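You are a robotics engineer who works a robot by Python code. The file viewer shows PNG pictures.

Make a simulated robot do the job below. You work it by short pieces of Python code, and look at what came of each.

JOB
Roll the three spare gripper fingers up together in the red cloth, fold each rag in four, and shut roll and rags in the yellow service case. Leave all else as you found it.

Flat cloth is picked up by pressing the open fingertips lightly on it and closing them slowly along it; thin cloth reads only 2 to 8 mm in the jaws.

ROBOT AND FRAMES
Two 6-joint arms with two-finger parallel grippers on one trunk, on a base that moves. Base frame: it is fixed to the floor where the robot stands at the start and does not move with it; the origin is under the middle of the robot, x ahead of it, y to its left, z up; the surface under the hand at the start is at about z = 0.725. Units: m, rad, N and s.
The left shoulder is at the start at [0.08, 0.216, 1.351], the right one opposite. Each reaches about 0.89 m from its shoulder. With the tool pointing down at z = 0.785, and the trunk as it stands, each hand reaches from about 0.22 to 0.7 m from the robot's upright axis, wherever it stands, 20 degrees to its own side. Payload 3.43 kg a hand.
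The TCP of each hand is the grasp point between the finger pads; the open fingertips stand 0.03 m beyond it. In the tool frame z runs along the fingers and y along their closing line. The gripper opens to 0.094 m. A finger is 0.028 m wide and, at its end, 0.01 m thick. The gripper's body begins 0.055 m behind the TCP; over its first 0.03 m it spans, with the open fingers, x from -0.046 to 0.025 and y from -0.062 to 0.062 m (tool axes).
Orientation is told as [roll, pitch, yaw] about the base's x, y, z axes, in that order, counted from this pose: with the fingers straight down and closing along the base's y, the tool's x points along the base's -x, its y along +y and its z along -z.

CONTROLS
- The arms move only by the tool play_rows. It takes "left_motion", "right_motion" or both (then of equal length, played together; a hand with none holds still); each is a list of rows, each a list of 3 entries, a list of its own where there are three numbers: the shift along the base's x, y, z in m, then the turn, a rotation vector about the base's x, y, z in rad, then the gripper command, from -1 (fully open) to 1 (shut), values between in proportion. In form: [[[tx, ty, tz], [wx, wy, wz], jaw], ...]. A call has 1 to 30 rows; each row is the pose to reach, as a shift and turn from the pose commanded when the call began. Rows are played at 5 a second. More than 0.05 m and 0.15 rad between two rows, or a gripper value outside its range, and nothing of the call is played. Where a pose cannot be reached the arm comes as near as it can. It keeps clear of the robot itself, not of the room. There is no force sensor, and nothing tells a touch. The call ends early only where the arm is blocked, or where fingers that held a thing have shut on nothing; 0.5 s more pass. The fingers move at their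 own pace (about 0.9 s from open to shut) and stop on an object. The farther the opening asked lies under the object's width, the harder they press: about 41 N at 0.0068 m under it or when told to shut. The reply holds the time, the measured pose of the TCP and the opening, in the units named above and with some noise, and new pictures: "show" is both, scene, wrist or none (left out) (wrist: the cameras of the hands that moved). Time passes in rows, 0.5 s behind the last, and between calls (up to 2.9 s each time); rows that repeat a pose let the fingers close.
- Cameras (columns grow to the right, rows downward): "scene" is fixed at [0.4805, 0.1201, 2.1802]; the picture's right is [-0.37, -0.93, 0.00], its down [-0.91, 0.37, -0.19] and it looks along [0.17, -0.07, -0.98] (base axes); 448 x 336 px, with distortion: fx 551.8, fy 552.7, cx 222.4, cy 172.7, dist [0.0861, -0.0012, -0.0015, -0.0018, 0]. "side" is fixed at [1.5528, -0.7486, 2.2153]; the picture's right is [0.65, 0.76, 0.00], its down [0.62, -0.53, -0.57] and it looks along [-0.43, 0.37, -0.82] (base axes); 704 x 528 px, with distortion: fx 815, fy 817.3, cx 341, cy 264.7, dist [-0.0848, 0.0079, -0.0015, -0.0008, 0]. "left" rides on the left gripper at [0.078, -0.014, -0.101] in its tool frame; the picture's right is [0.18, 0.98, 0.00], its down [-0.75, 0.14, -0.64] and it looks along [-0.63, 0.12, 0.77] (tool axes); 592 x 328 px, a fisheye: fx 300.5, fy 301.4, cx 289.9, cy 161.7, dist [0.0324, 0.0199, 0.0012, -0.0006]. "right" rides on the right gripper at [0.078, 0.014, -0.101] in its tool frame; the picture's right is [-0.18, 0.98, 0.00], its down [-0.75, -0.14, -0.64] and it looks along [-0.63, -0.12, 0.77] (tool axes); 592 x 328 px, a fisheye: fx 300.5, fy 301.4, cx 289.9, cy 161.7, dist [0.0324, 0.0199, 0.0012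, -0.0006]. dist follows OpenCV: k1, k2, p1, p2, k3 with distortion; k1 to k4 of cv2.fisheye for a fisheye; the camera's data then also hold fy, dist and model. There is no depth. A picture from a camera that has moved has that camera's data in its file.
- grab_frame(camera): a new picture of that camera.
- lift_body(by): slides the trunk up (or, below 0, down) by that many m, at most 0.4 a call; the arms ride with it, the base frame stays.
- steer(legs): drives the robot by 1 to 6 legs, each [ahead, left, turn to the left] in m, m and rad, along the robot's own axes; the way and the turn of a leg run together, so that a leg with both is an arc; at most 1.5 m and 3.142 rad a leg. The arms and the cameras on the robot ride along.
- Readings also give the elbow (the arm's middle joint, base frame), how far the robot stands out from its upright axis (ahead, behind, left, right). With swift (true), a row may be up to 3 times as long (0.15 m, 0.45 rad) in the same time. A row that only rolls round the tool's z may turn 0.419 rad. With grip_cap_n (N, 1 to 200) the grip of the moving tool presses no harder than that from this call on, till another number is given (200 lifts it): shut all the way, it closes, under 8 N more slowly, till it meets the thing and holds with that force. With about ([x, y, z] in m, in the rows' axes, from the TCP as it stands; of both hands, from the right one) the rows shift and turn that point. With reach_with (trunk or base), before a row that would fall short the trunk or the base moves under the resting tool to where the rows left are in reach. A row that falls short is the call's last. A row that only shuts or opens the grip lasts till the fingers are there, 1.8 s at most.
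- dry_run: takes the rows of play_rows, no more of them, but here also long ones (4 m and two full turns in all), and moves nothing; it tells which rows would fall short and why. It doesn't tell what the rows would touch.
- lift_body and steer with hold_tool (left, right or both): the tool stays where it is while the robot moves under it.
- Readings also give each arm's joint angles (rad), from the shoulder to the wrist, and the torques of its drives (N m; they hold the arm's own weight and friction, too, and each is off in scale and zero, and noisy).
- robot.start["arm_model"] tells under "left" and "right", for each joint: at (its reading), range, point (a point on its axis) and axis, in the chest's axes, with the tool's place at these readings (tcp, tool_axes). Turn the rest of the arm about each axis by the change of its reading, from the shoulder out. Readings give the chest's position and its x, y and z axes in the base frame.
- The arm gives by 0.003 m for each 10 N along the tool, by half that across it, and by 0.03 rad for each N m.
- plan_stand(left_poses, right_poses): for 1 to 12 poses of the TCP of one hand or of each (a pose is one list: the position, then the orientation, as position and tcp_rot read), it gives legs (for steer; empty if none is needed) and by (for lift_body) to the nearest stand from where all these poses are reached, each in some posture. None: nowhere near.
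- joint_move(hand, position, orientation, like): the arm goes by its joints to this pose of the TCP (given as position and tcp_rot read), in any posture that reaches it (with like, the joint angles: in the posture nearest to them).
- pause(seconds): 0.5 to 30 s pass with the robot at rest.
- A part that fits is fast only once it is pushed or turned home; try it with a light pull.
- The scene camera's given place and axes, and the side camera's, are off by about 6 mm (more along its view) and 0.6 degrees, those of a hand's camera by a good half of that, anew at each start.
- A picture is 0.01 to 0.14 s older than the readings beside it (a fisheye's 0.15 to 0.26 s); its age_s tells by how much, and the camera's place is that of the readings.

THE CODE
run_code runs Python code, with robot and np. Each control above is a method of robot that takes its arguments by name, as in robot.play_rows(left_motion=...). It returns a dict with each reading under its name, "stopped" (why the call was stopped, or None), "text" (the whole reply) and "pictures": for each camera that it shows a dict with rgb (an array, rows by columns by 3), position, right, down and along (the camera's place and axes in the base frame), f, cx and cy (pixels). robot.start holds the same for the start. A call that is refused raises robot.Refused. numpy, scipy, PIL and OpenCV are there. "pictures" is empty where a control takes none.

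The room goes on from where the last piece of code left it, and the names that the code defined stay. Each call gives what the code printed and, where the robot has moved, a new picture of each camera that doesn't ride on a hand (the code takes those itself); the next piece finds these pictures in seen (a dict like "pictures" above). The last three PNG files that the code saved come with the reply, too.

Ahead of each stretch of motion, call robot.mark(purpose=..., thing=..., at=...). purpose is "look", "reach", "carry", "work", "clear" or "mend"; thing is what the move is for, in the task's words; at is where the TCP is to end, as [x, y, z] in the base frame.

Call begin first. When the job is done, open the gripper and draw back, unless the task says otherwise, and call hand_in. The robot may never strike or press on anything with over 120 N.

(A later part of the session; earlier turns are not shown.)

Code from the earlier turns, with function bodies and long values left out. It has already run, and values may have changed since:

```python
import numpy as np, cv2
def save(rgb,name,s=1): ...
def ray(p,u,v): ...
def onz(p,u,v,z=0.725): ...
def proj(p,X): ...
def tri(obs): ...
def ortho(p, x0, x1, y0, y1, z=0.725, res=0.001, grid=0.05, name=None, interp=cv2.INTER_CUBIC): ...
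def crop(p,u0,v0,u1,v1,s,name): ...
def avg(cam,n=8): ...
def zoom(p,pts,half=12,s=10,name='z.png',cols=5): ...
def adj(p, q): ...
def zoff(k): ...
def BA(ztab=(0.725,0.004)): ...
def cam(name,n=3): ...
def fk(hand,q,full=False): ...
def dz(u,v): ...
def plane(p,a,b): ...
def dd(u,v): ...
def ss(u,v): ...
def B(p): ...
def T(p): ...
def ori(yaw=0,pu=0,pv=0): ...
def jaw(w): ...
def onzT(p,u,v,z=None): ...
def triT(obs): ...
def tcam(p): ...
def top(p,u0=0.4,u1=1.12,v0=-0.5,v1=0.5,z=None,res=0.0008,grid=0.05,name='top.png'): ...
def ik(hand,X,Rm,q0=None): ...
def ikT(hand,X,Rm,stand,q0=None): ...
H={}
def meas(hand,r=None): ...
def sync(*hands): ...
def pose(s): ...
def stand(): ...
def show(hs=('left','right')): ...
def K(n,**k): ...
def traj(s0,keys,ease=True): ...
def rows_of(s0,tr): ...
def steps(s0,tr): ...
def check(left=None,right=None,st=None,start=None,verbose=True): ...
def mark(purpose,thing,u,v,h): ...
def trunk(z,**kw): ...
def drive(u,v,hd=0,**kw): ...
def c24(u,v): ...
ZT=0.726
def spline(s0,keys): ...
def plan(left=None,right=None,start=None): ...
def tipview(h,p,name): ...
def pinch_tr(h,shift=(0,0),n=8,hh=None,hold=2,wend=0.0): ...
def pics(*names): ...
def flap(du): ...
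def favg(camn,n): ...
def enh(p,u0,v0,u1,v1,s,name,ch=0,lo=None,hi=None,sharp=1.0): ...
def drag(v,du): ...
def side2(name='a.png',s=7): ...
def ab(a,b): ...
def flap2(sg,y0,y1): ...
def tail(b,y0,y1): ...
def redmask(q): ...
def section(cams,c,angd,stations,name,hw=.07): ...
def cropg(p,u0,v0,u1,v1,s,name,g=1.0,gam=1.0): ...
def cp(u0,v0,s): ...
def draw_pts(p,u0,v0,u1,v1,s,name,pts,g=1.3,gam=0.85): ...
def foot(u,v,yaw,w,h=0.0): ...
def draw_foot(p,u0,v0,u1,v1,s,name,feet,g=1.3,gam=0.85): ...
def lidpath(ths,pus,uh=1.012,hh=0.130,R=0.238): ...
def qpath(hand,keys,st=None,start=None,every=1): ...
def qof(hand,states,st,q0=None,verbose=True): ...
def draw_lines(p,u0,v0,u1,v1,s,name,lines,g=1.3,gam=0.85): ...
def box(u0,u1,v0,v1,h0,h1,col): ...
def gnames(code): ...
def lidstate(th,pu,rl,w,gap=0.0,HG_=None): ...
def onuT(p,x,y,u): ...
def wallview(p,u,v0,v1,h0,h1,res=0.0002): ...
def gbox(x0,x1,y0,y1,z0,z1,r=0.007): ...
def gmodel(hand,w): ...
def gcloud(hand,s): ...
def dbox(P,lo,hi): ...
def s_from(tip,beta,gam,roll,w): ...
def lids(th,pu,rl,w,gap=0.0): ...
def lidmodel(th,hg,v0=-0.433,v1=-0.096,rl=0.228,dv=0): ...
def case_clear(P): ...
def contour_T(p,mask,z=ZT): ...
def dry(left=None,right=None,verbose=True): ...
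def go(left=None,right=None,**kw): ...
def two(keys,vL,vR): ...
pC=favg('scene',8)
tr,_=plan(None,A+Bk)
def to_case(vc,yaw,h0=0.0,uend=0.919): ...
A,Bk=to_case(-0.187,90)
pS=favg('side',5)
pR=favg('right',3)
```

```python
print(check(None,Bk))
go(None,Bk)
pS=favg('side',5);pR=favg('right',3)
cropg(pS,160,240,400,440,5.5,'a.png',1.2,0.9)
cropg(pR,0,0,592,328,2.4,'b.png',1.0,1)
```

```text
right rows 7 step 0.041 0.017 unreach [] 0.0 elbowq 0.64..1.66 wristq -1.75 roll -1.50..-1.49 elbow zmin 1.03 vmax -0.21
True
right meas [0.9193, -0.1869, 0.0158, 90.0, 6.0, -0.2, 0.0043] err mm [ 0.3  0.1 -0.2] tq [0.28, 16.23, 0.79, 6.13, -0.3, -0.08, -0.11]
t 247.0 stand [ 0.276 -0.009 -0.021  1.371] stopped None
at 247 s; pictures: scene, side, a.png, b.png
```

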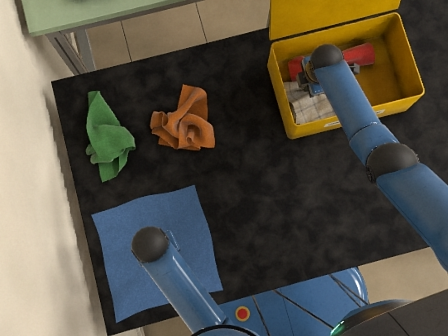

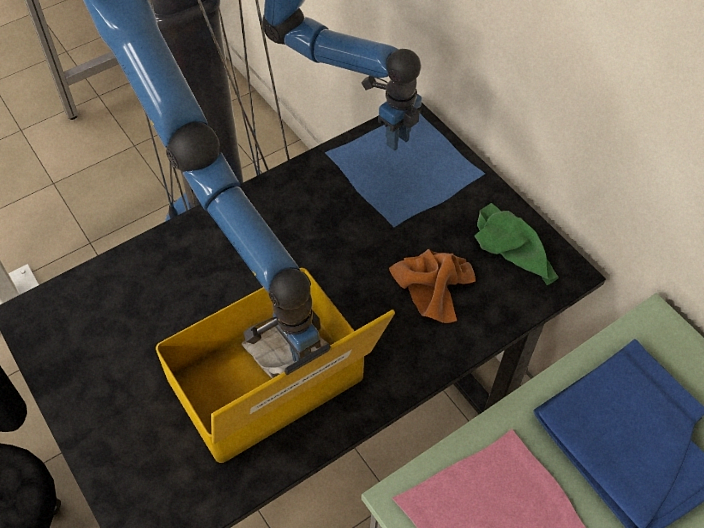

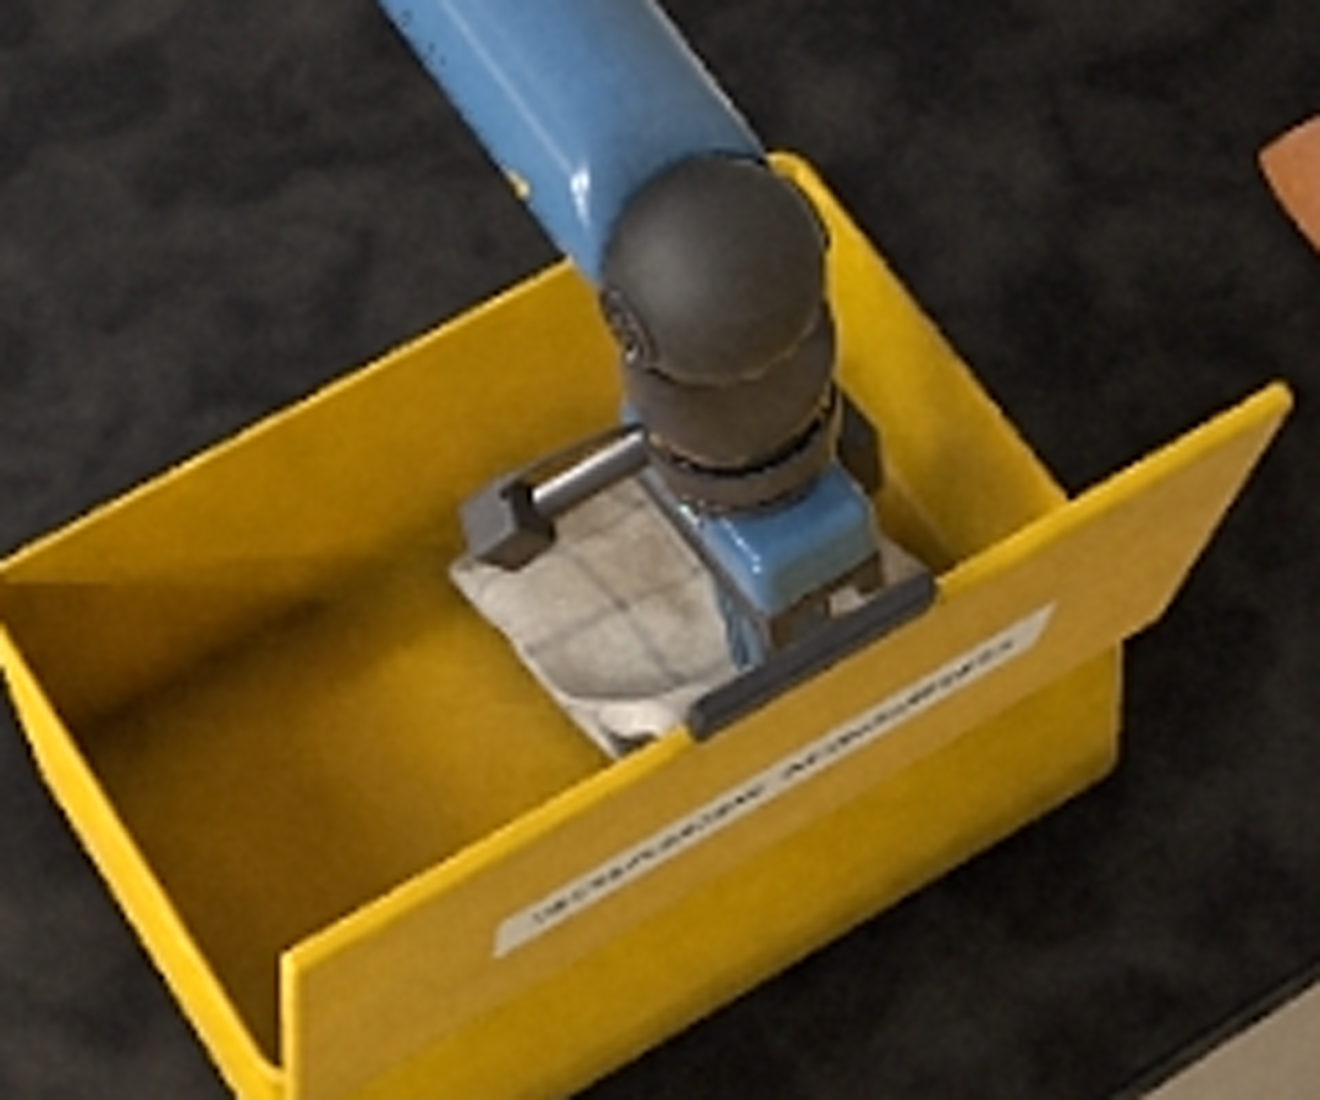

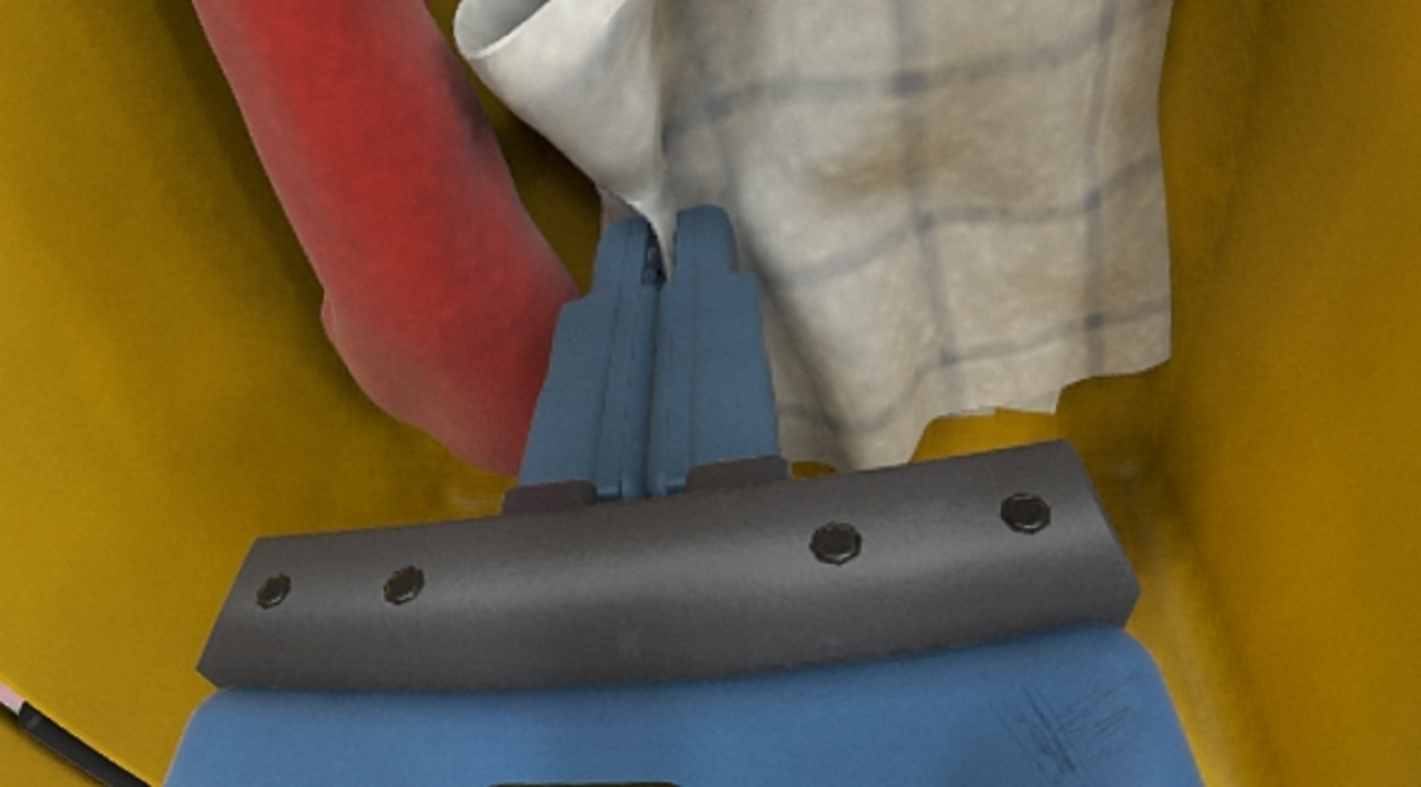

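```python
mark('clear','checked rag',0.90,-0.187,0.12)
go(None,[K(2,w=0.02,u=0.9205),K(2,u=0.93,h=0.022,w=0.021),K(2,u=0.928,h=0.06,pu=7),K(2,u=0.895,h=0.145,pu=9)])
pR=favg('right',3);pS=favg('side',5)
top(pR,0.78,1.02,-0.33,-0.09,z=ZT+0.008,res=0.00022,grid=0.02,name='a.png')
cropg(pR,150,0,500,230,4,'b.png',1.0,1)
cropg(pS,200,260,380,400,7,'c.png',1.2,0.9)
```

```text
right meas [0.8953, -0.1874, 0.144, 90.0, 9.0, -0.4, 0.0203] err mm [ 0.3 -0.4 -1. ] tq [0.2, 15.3, 0.69, 6.67, -0.2, 0.15, -0.13]
t 249.6 stand [ 0.276 -0.009 -0.027  1.371] stopped None
at 250 s; pictures: scene, side, a.png, b.png, c.png
```

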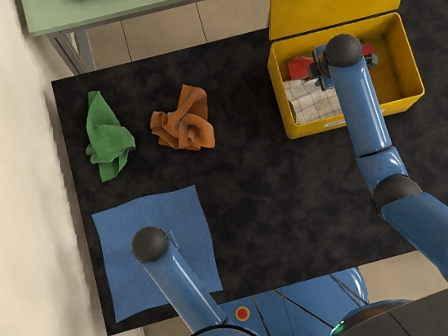

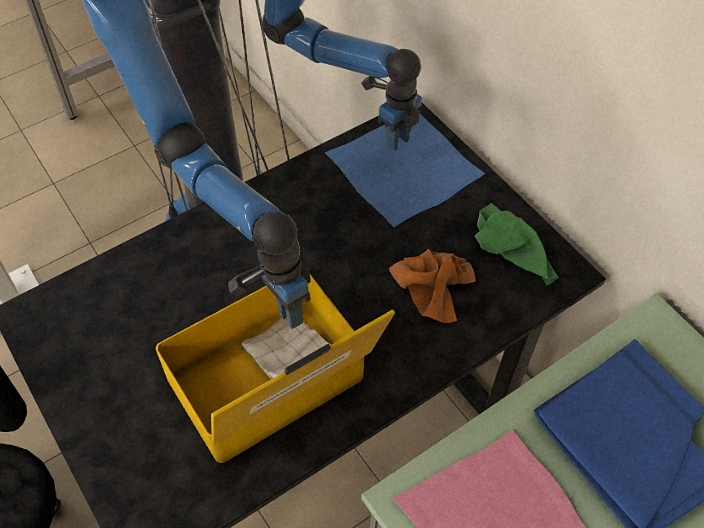

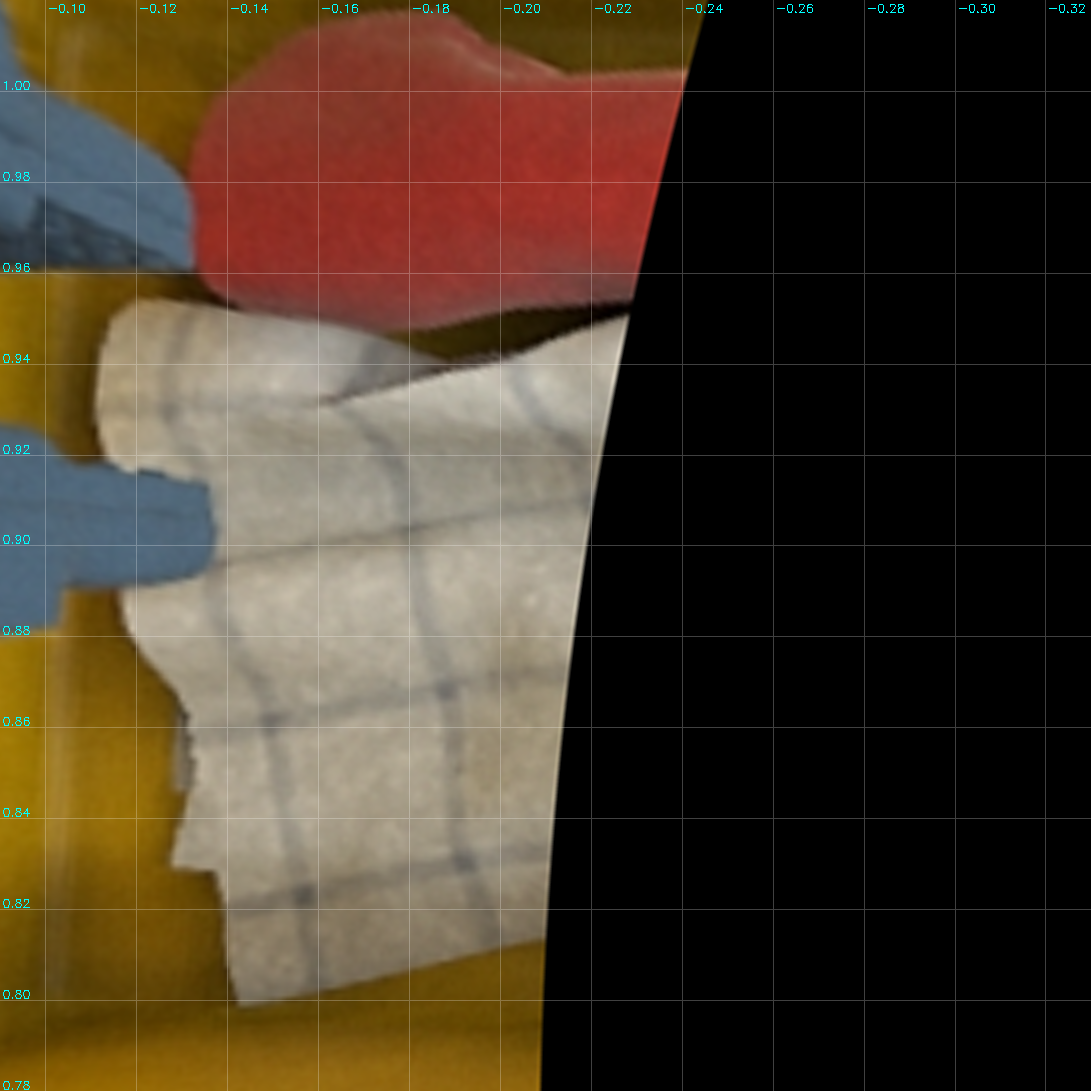

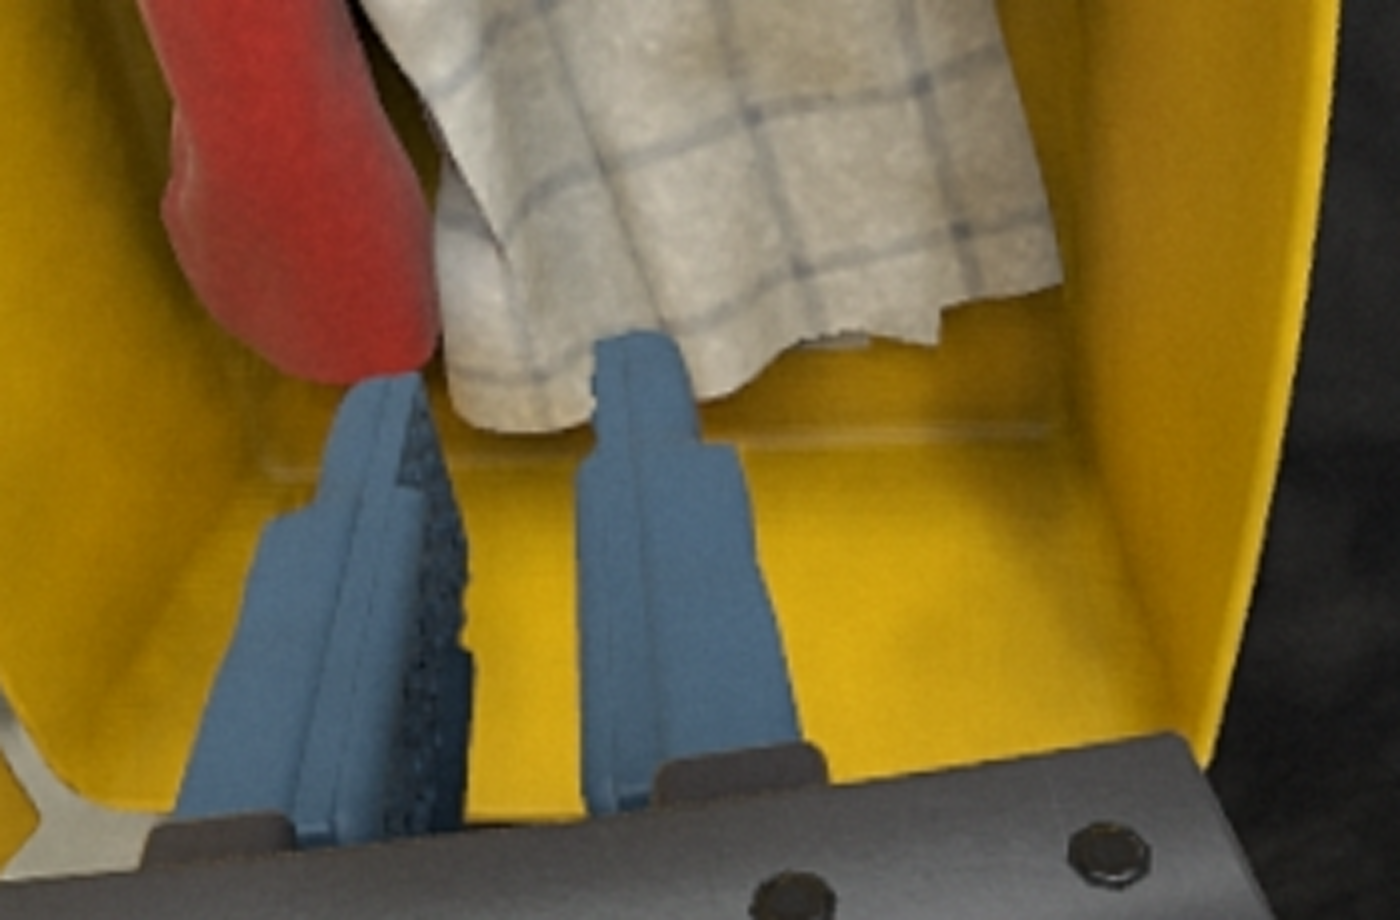

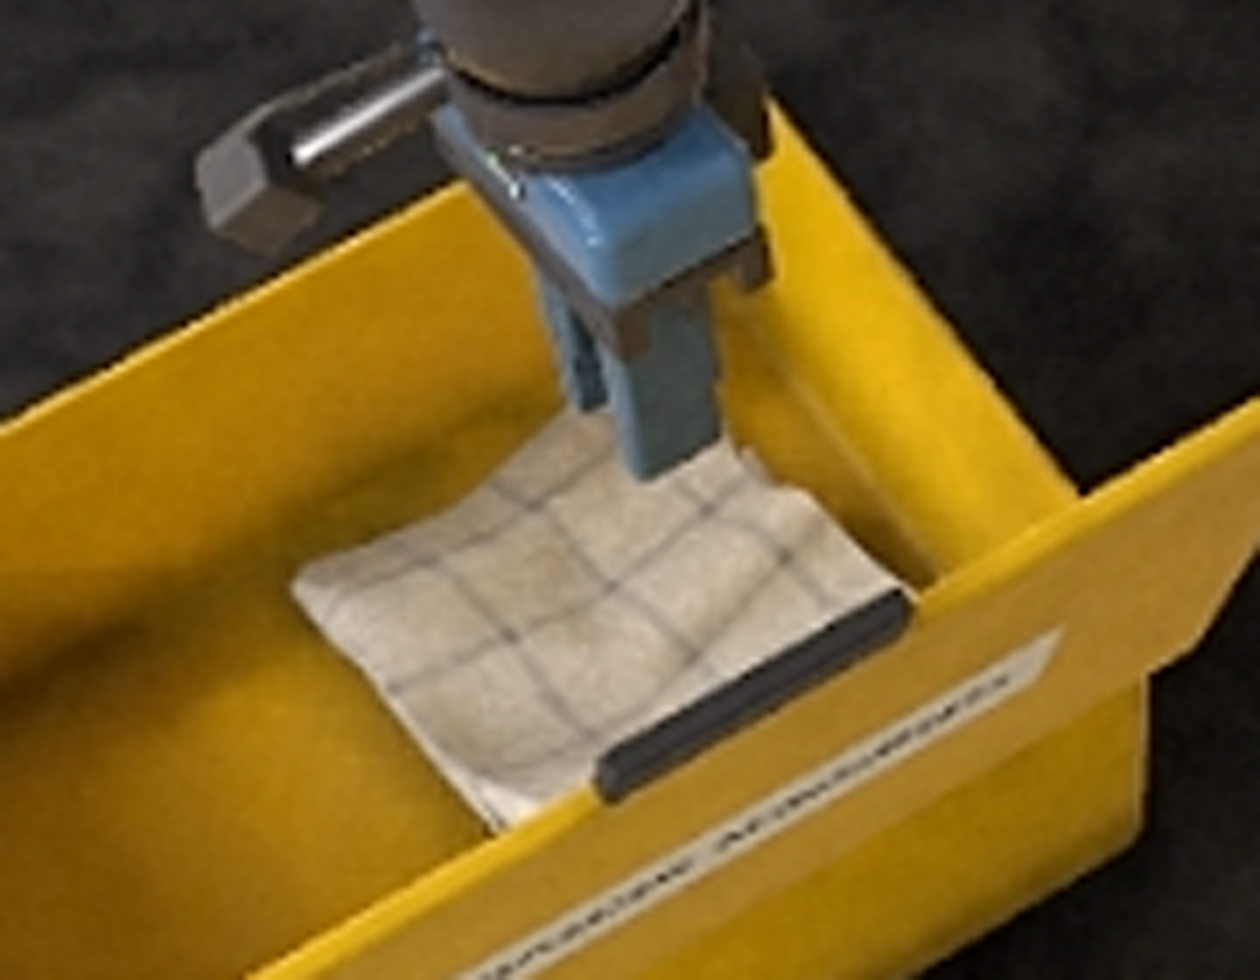

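```python
pS=favg('side',8);pC=favg('scene',8);pL=favg('left',3)
top(pS,0.42,0.78,0.14,0.50,z=ZT,res=0.0003,grid=0.02,name='a.png')
top(pC,0.42,0.78,0.14,0.50,z=ZT,res=0.0003,grid=0.02,name='b.png')
top(pL,0.42,0.78,0.14,0.50,z=ZT,res=0.0003,grid=0.02,name='c.png')
```

```text
at 250 s; pictures: a.png, b.png, c.png
```

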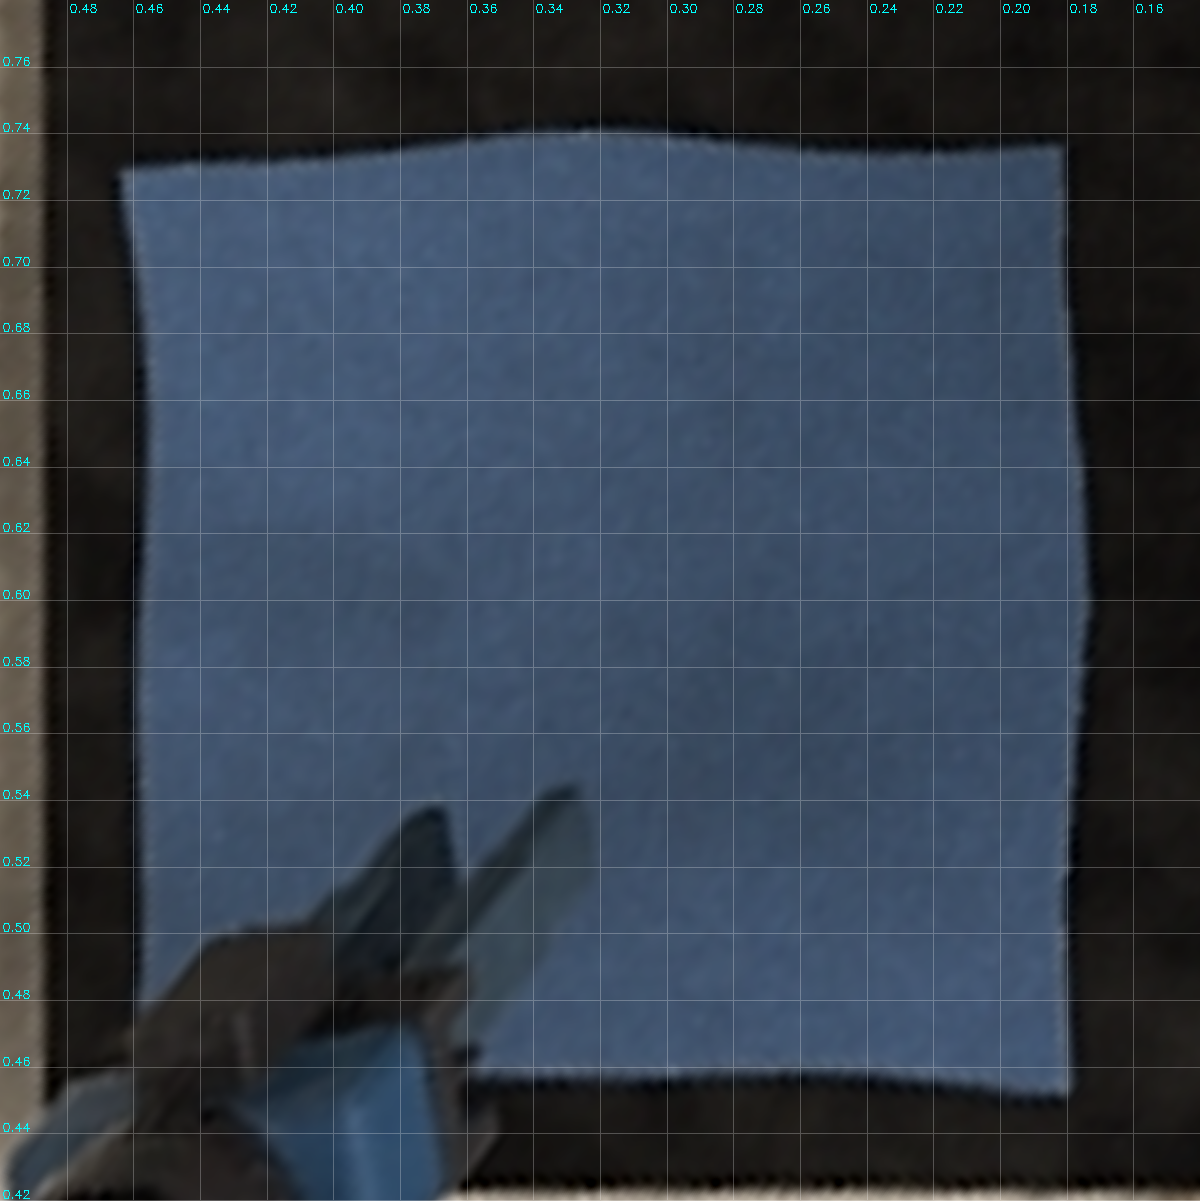

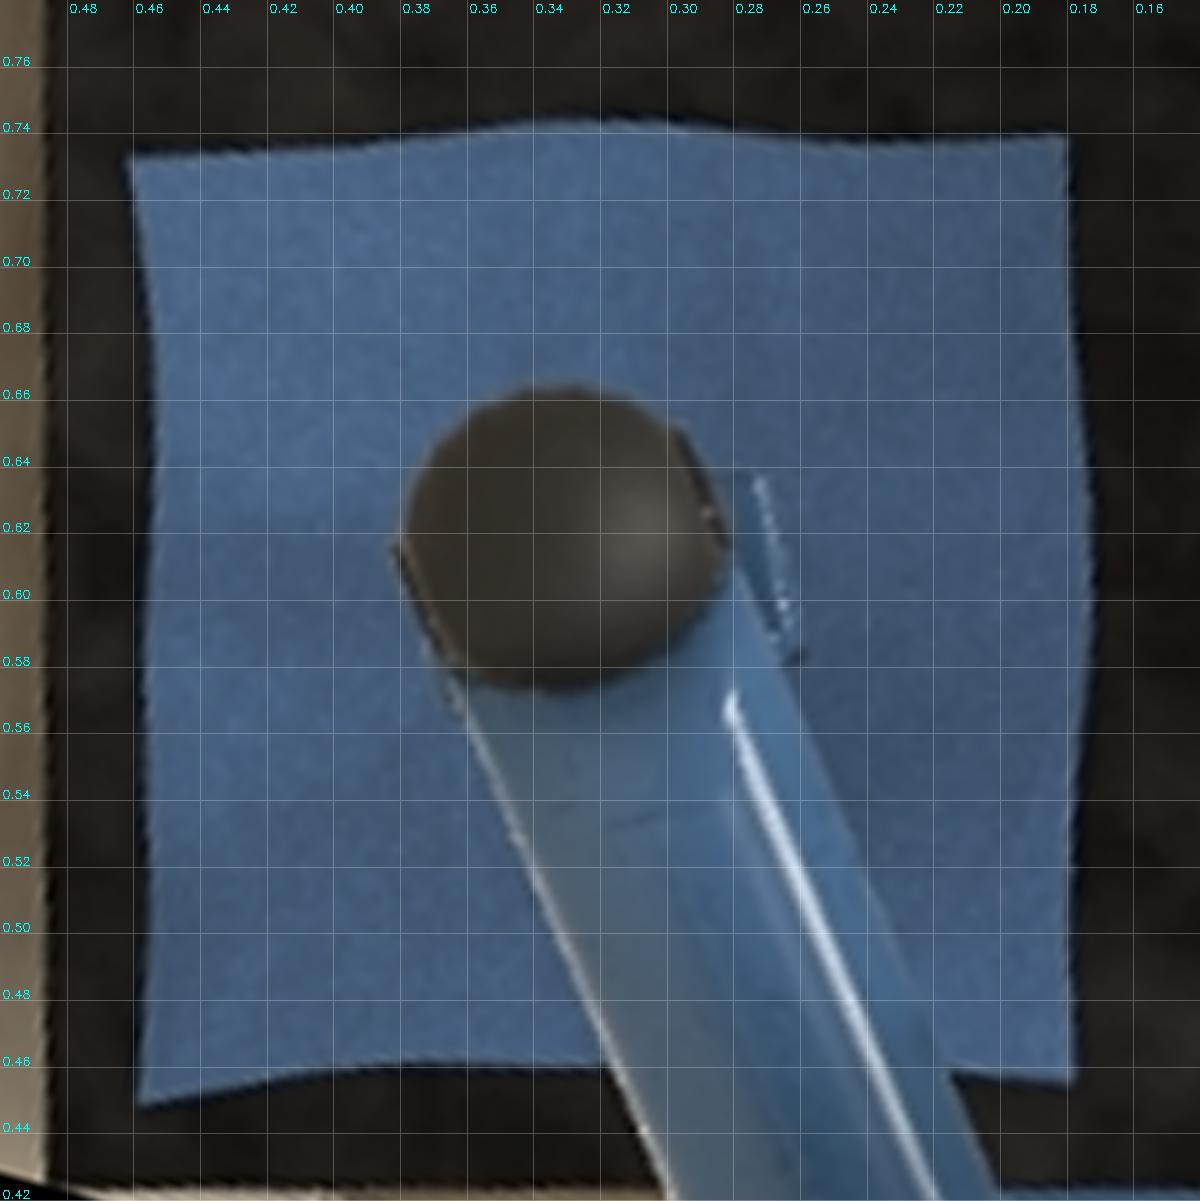

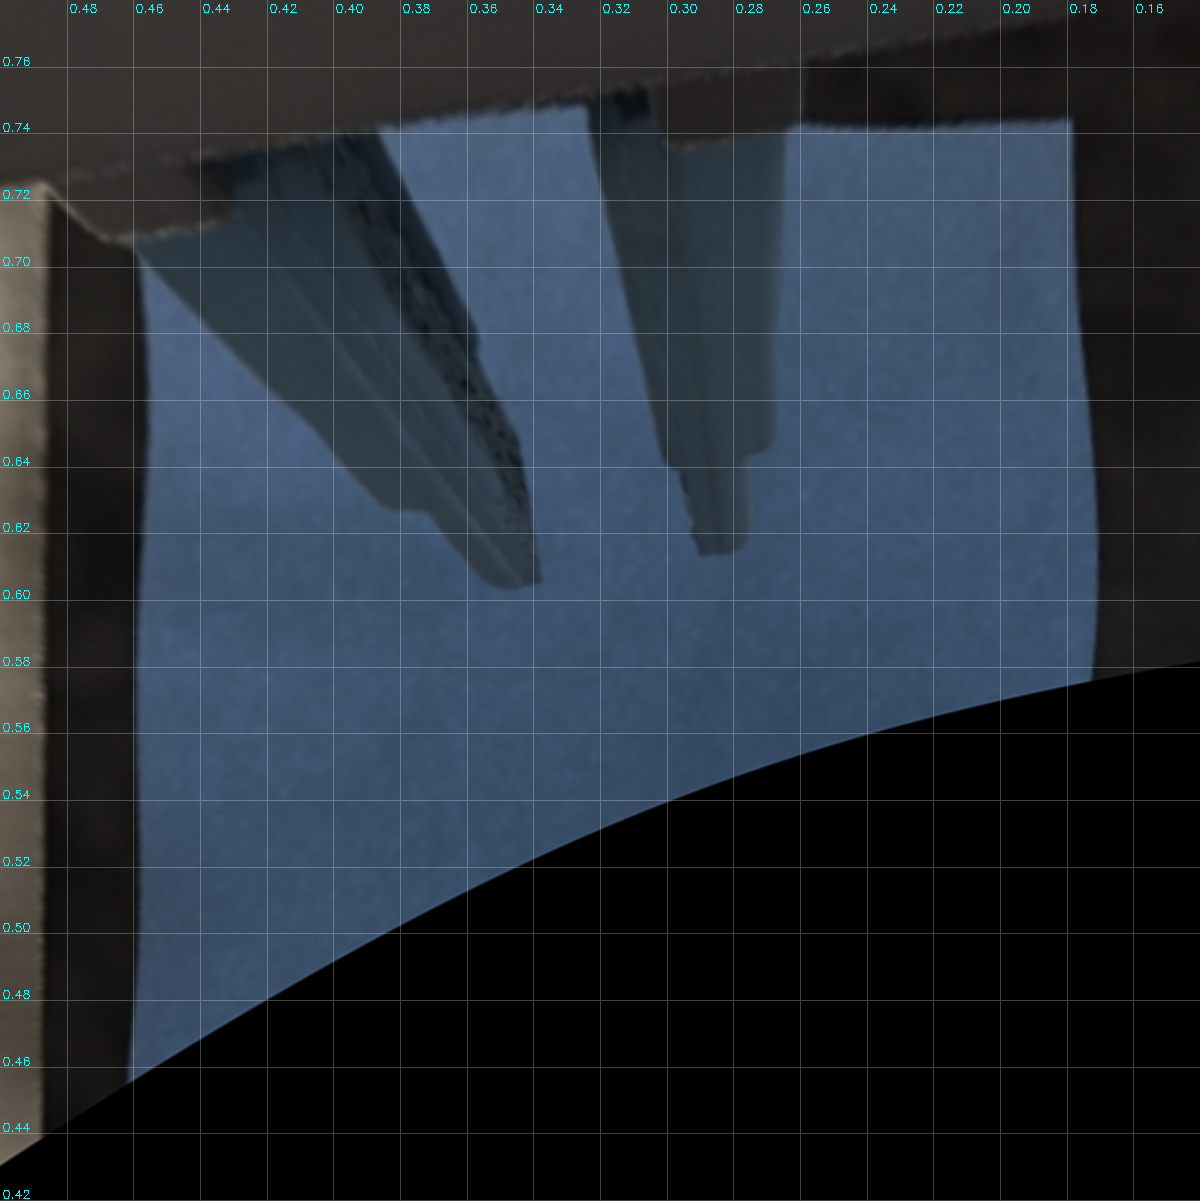

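```python
Rk=[K(2,u=0.85,v=-0.16,h=0.175,pu=11,w=0.03),K(3,u=0.75,v=-0.06,h=0.16,pu=9,pv=5),K(4,u=0.65,v=0.10,h=0.09,pu=3,pv=12),K(4,u=0.599,v=0.193,h=0.03,pu=0,pv=16,yaw=91)]
Lk=[K(5,u=0.588,v=0.35,h=0.07,yaw=42),K(4,u=0.592,v=0.41,h=0.055,yaw=72),K(4,u=0.594,v=0.437,h=0.03,yaw=91,w=0.03)]
print(check(Lk,Rk),dry(Lk,Rk))
tr,_=plan(Lk,Rk)
print('case',min(case_clear(np.vstack(gcloud('right',s))) for s in tr['right']),'wall vmax',max(np.vstack(gcloud('left',s))[:,1].max() for s in tr['left']))
print(dry(Lk+[K(2,h=-0.0015)],Rk+[K(2,h=0.0015)]))
```

```text
left rows 15 step 0.015 0.122 unreach [] 0.0 elbowq 1.71..2.05 wristq -1.76 roll -0.17..0.82 elbow zmin 1.01 vmax 0.21
right rows 15 step 0.046 0.039 unreach [] 0.0 elbowq 1.34..1.89 wristq -1.84 roll -1.48..-0.64 elbow zmin 1.01 vmax -0.13
dry: every row is in reach
True True
case 0.03457226845099325 wall vmax 0.4848596229033398
dry: every row is in reach
True
at 250 s; pictures: scene, side
```

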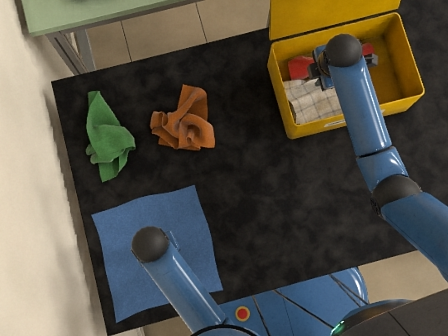

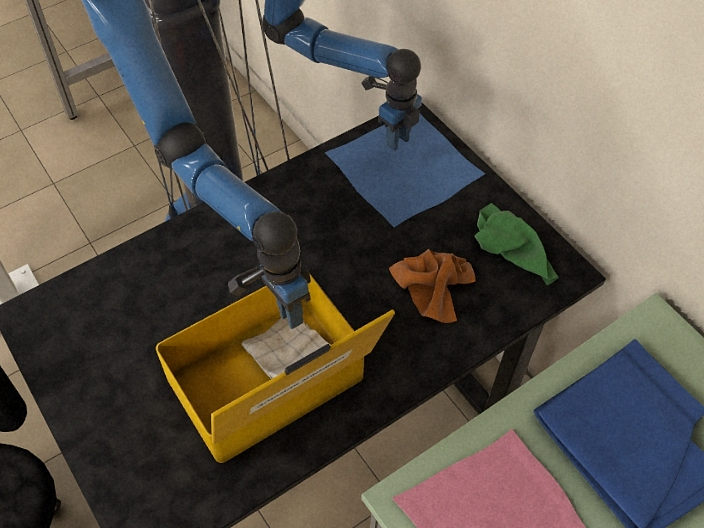

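```python
def pinch2(h,shift=(0,0),n=7,dh=0.0012,hold=2):
    s0=H[h].copy();s1=s0.copy();s1[0]+=shift[0];s1[1]+=shift[1];s1[6]=0.0;s1[2]+=dh
    return np.array([s0+(s1-s0)*i/n for i in range(1,n+1)]+[s1]*hold)
mark('reach','blue rag',0.599,0.193,0.0)
go(Lk+[K(2,h=0.006),K(1,h=-0.0018)],Rk+[K(2,h=0.009),K(1,h=0.0013)])
pL=favg('left',2);pR=favg('right',2)
mark('work','blue rag',0.70,-0.12,0.15)
go(pinch2('left',(0,0.001)),pinch2('right',(0,-0.001)))
a,b=side2('a.png')
```

```text
left meas [0.5941, 0.4374, 0.0005, 90.6, 0.1, 0.0, 0.0283] err mm [0.1 0.4 2.3] tq [0.03, 5.52, 0.0, 5.42, -0.09, 0.05, 0.01]
right meas [0.5993, 0.1941, 0.0045, 91.3, 0.0, 15.9, 0.0293] err mm [0.3 1.1 3.2] tq [0.58, 7.39, 0.73, 3.11, -0.25, -0.03, -0.16]
t 253.6 stand [ 0.274 -0.01  -0.027  1.371] stopped None
left meas [0.594, 0.438, 0.0005, 90.7, -0.1, -0.0, 0.0022] err mm [-0.   0.   1.1] tq [-0.14, 7.02, 0.04, 5.77, -0.15, 0.04, 0.03]
right meas [0.5992, 0.1937, 0.005, 90.9, 0.1, 16.0, 0.002] err mm [0.2 1.7 2.5] tq [0.78, 7.96, 0.71, 4.34, -0.51, -0.3, -0.1]
t 257.5 stand [ 0.275 -0.009 -0.027  1.371] stopped None
at 258 s; pictures: scene, side, a.png
```

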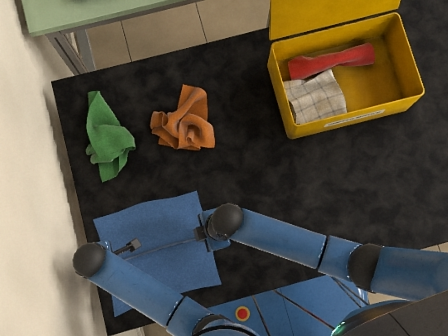

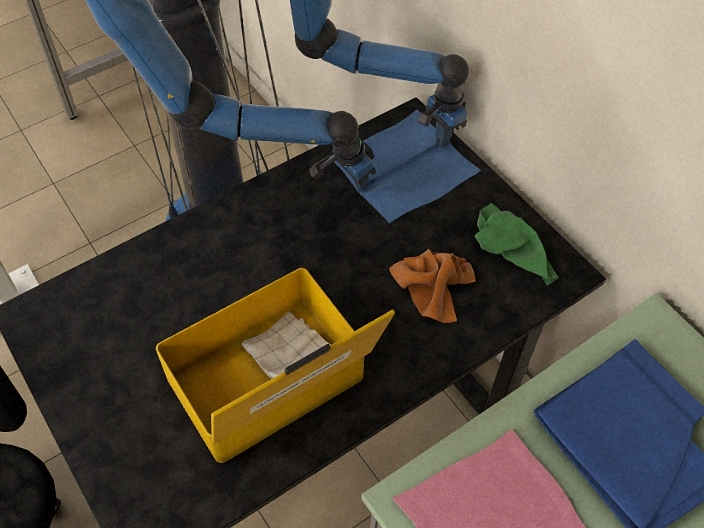

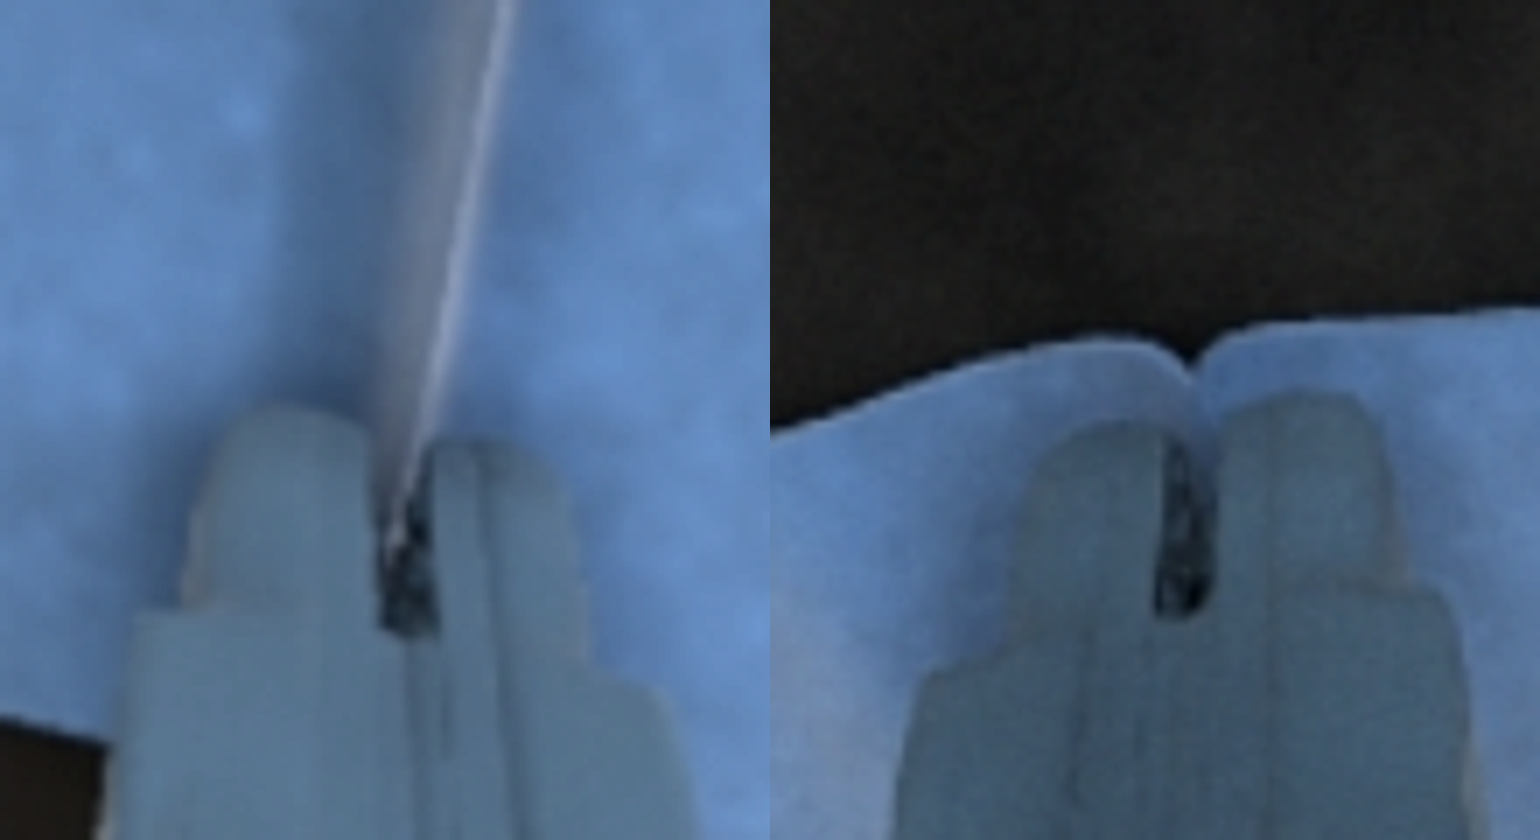

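```python
pC=favg('scene',10);pS=favg('side',8)
top(pC,0.78,1.02,-0.33,-0.09,z=ZT+0.008,res=0.00022,grid=0.02,name='c.png')
vL,vR=H['left'][1],H['right'][1]
Lk,Rk=two([(2,dict(h=0.05,dv=-0.01,L=dict(u=0.598),R=dict(u=0.601))),(2,dict(u=0.618,h=0.11,dv=-0.05,pu=4)),(3,dict(u=0.665,h=0.15,dv=-0.16,pu=9,yaw=90)),(4,dict(u=0.712,h=0.152,dv=-0.335,pu=10,R=dict(pv=12))),(2,dict(u=0.715,h=0.146,dv=-0.36,pu=10)),
   (2,dict(u=0.69,h=0.124,pu=11,dv=-0.36)),(2,dict(u=0.64,h=0.082,pu=14,dv=-0.36)),(2,dict(u=0.59,h=0.036,pu=19,dv=-0.36)),(2,dict(u=0.555,h=0.011,pu=22,dv=-0.36,R=dict(h=0.013)))],vL,vR)
print(check(Lk,Rk),dry(Lk,Rk))
go(Lk,Rk)
pS=favg('side',5);pL=favg('left',3);pR=favg('right',3)
cropg(pS,150,120,390,310,5.5,'a.png',1.3,0.9)
cropg(pR,0,0,480,240,2.8,'b.png',1.2,1)
```

```text
left rows 24 step 0.047 0.042 unreach [] 0.0 elbowq 1.67..2.17 wristq -1.86 roll 0.83..2.50 elbow zmin 1.01 vmax 0.31
right rows 24 step 0.047 0.042 unreach [] 0.0 elbowq 1.32..2.08 wristq -1.80 roll -1.58..-0.65 elbow zmin 1.01 vmax -0.13
dry: every row is in reach
True True
left meas [0.5547, 0.0782, 0.0114, 89.8, 21.8, -0.3, 0.0022] err mm [-0.3  0.2  0.4] tq [0.8, -0.72, -0.07, 6.67, -0.48, -0.11, -0.03]
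right meas [0.5544, -0.1672, 0.0119, 90.0, 21.9, 11.9, 0.002] err mm [-0.6  0.8 -1.1] tq [0.6, -3.21, 0.78, 6.81, -0.25, 0.37, -0.14]
t 262.9 stand [ 0.276 -0.009 -0.027  1.371] stopped None
at 263 s; pictures: scene, side, c.png, a.png, b.png
```

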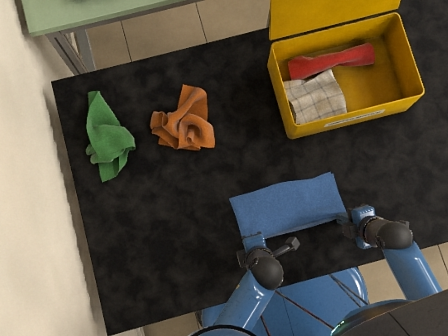

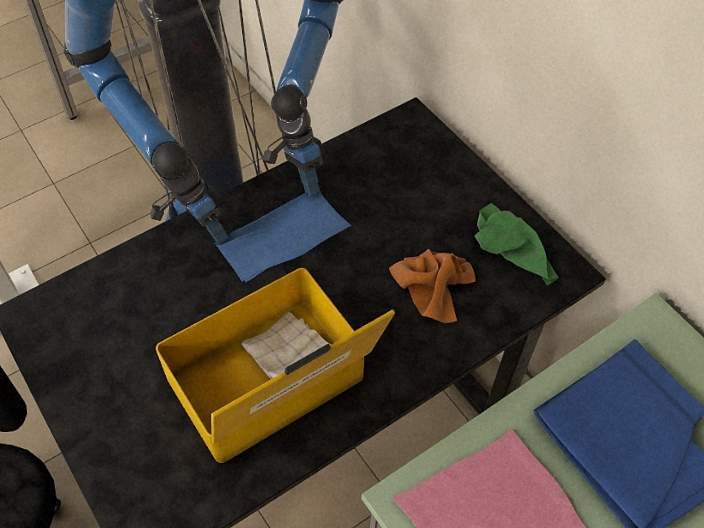

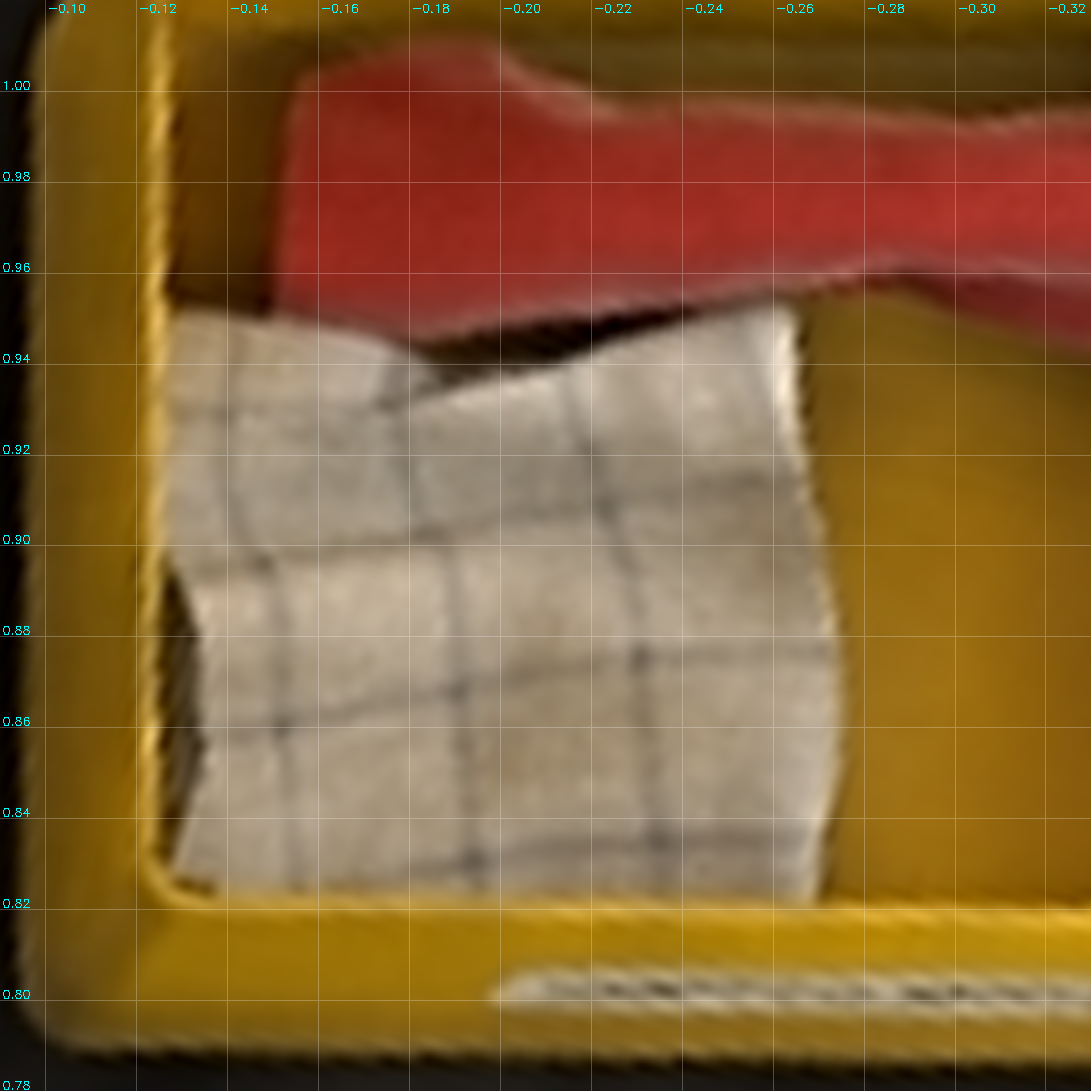

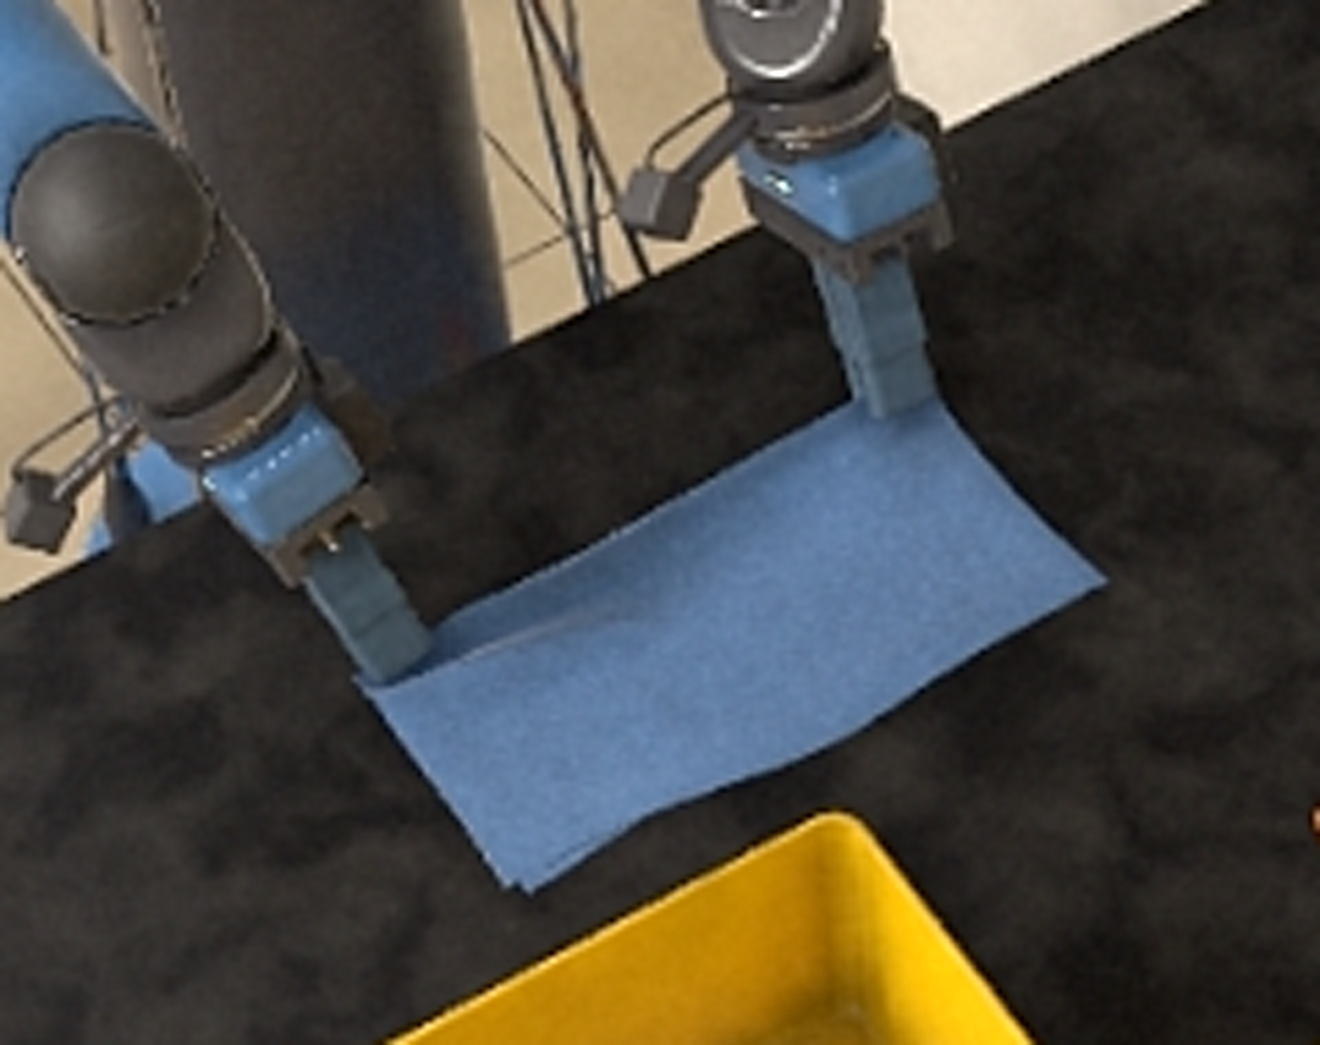

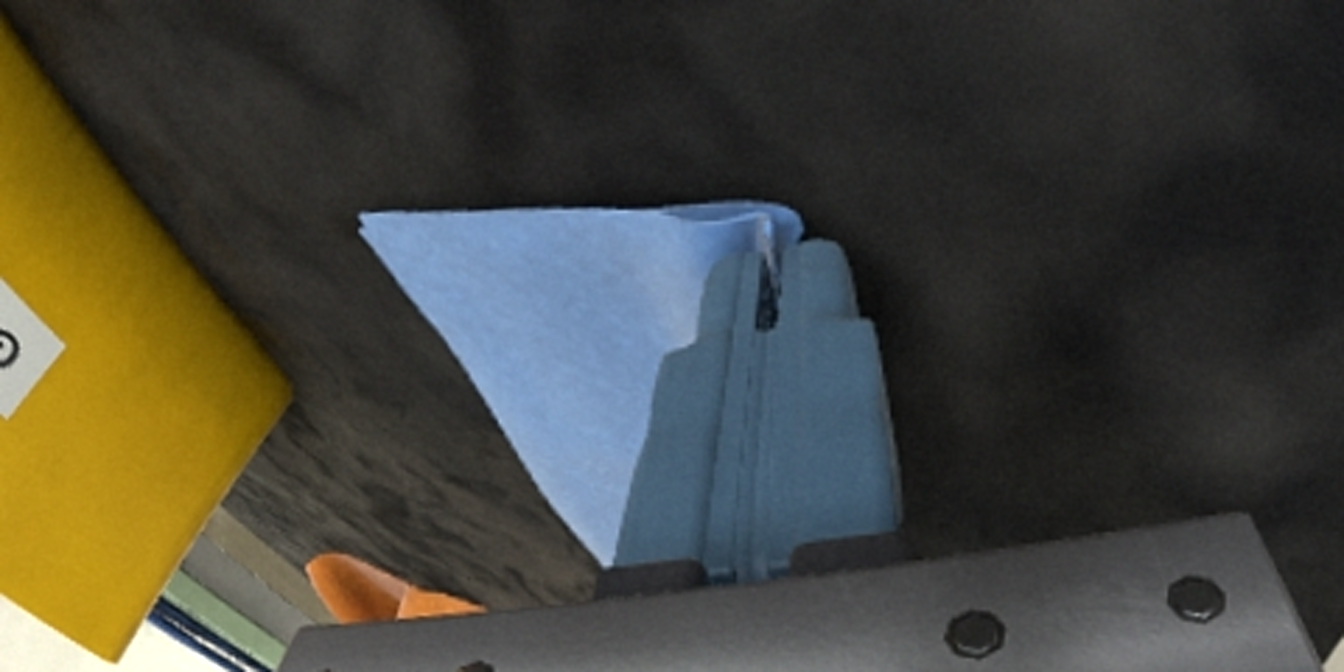

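```python
pS=favg('side',14);pC=favg('scene',14)
cropg(pS,380,235,490,330,12,'a.png',1.5,0.9)
cropg(pC,140,75,225,160,14,'b.png',1.3,0.9)
cropg(pS,465,195,570,295,12,'c.png',1.6,0.9)
```

```text
at 263 s; pictures: a.png, b.png, c.png
```

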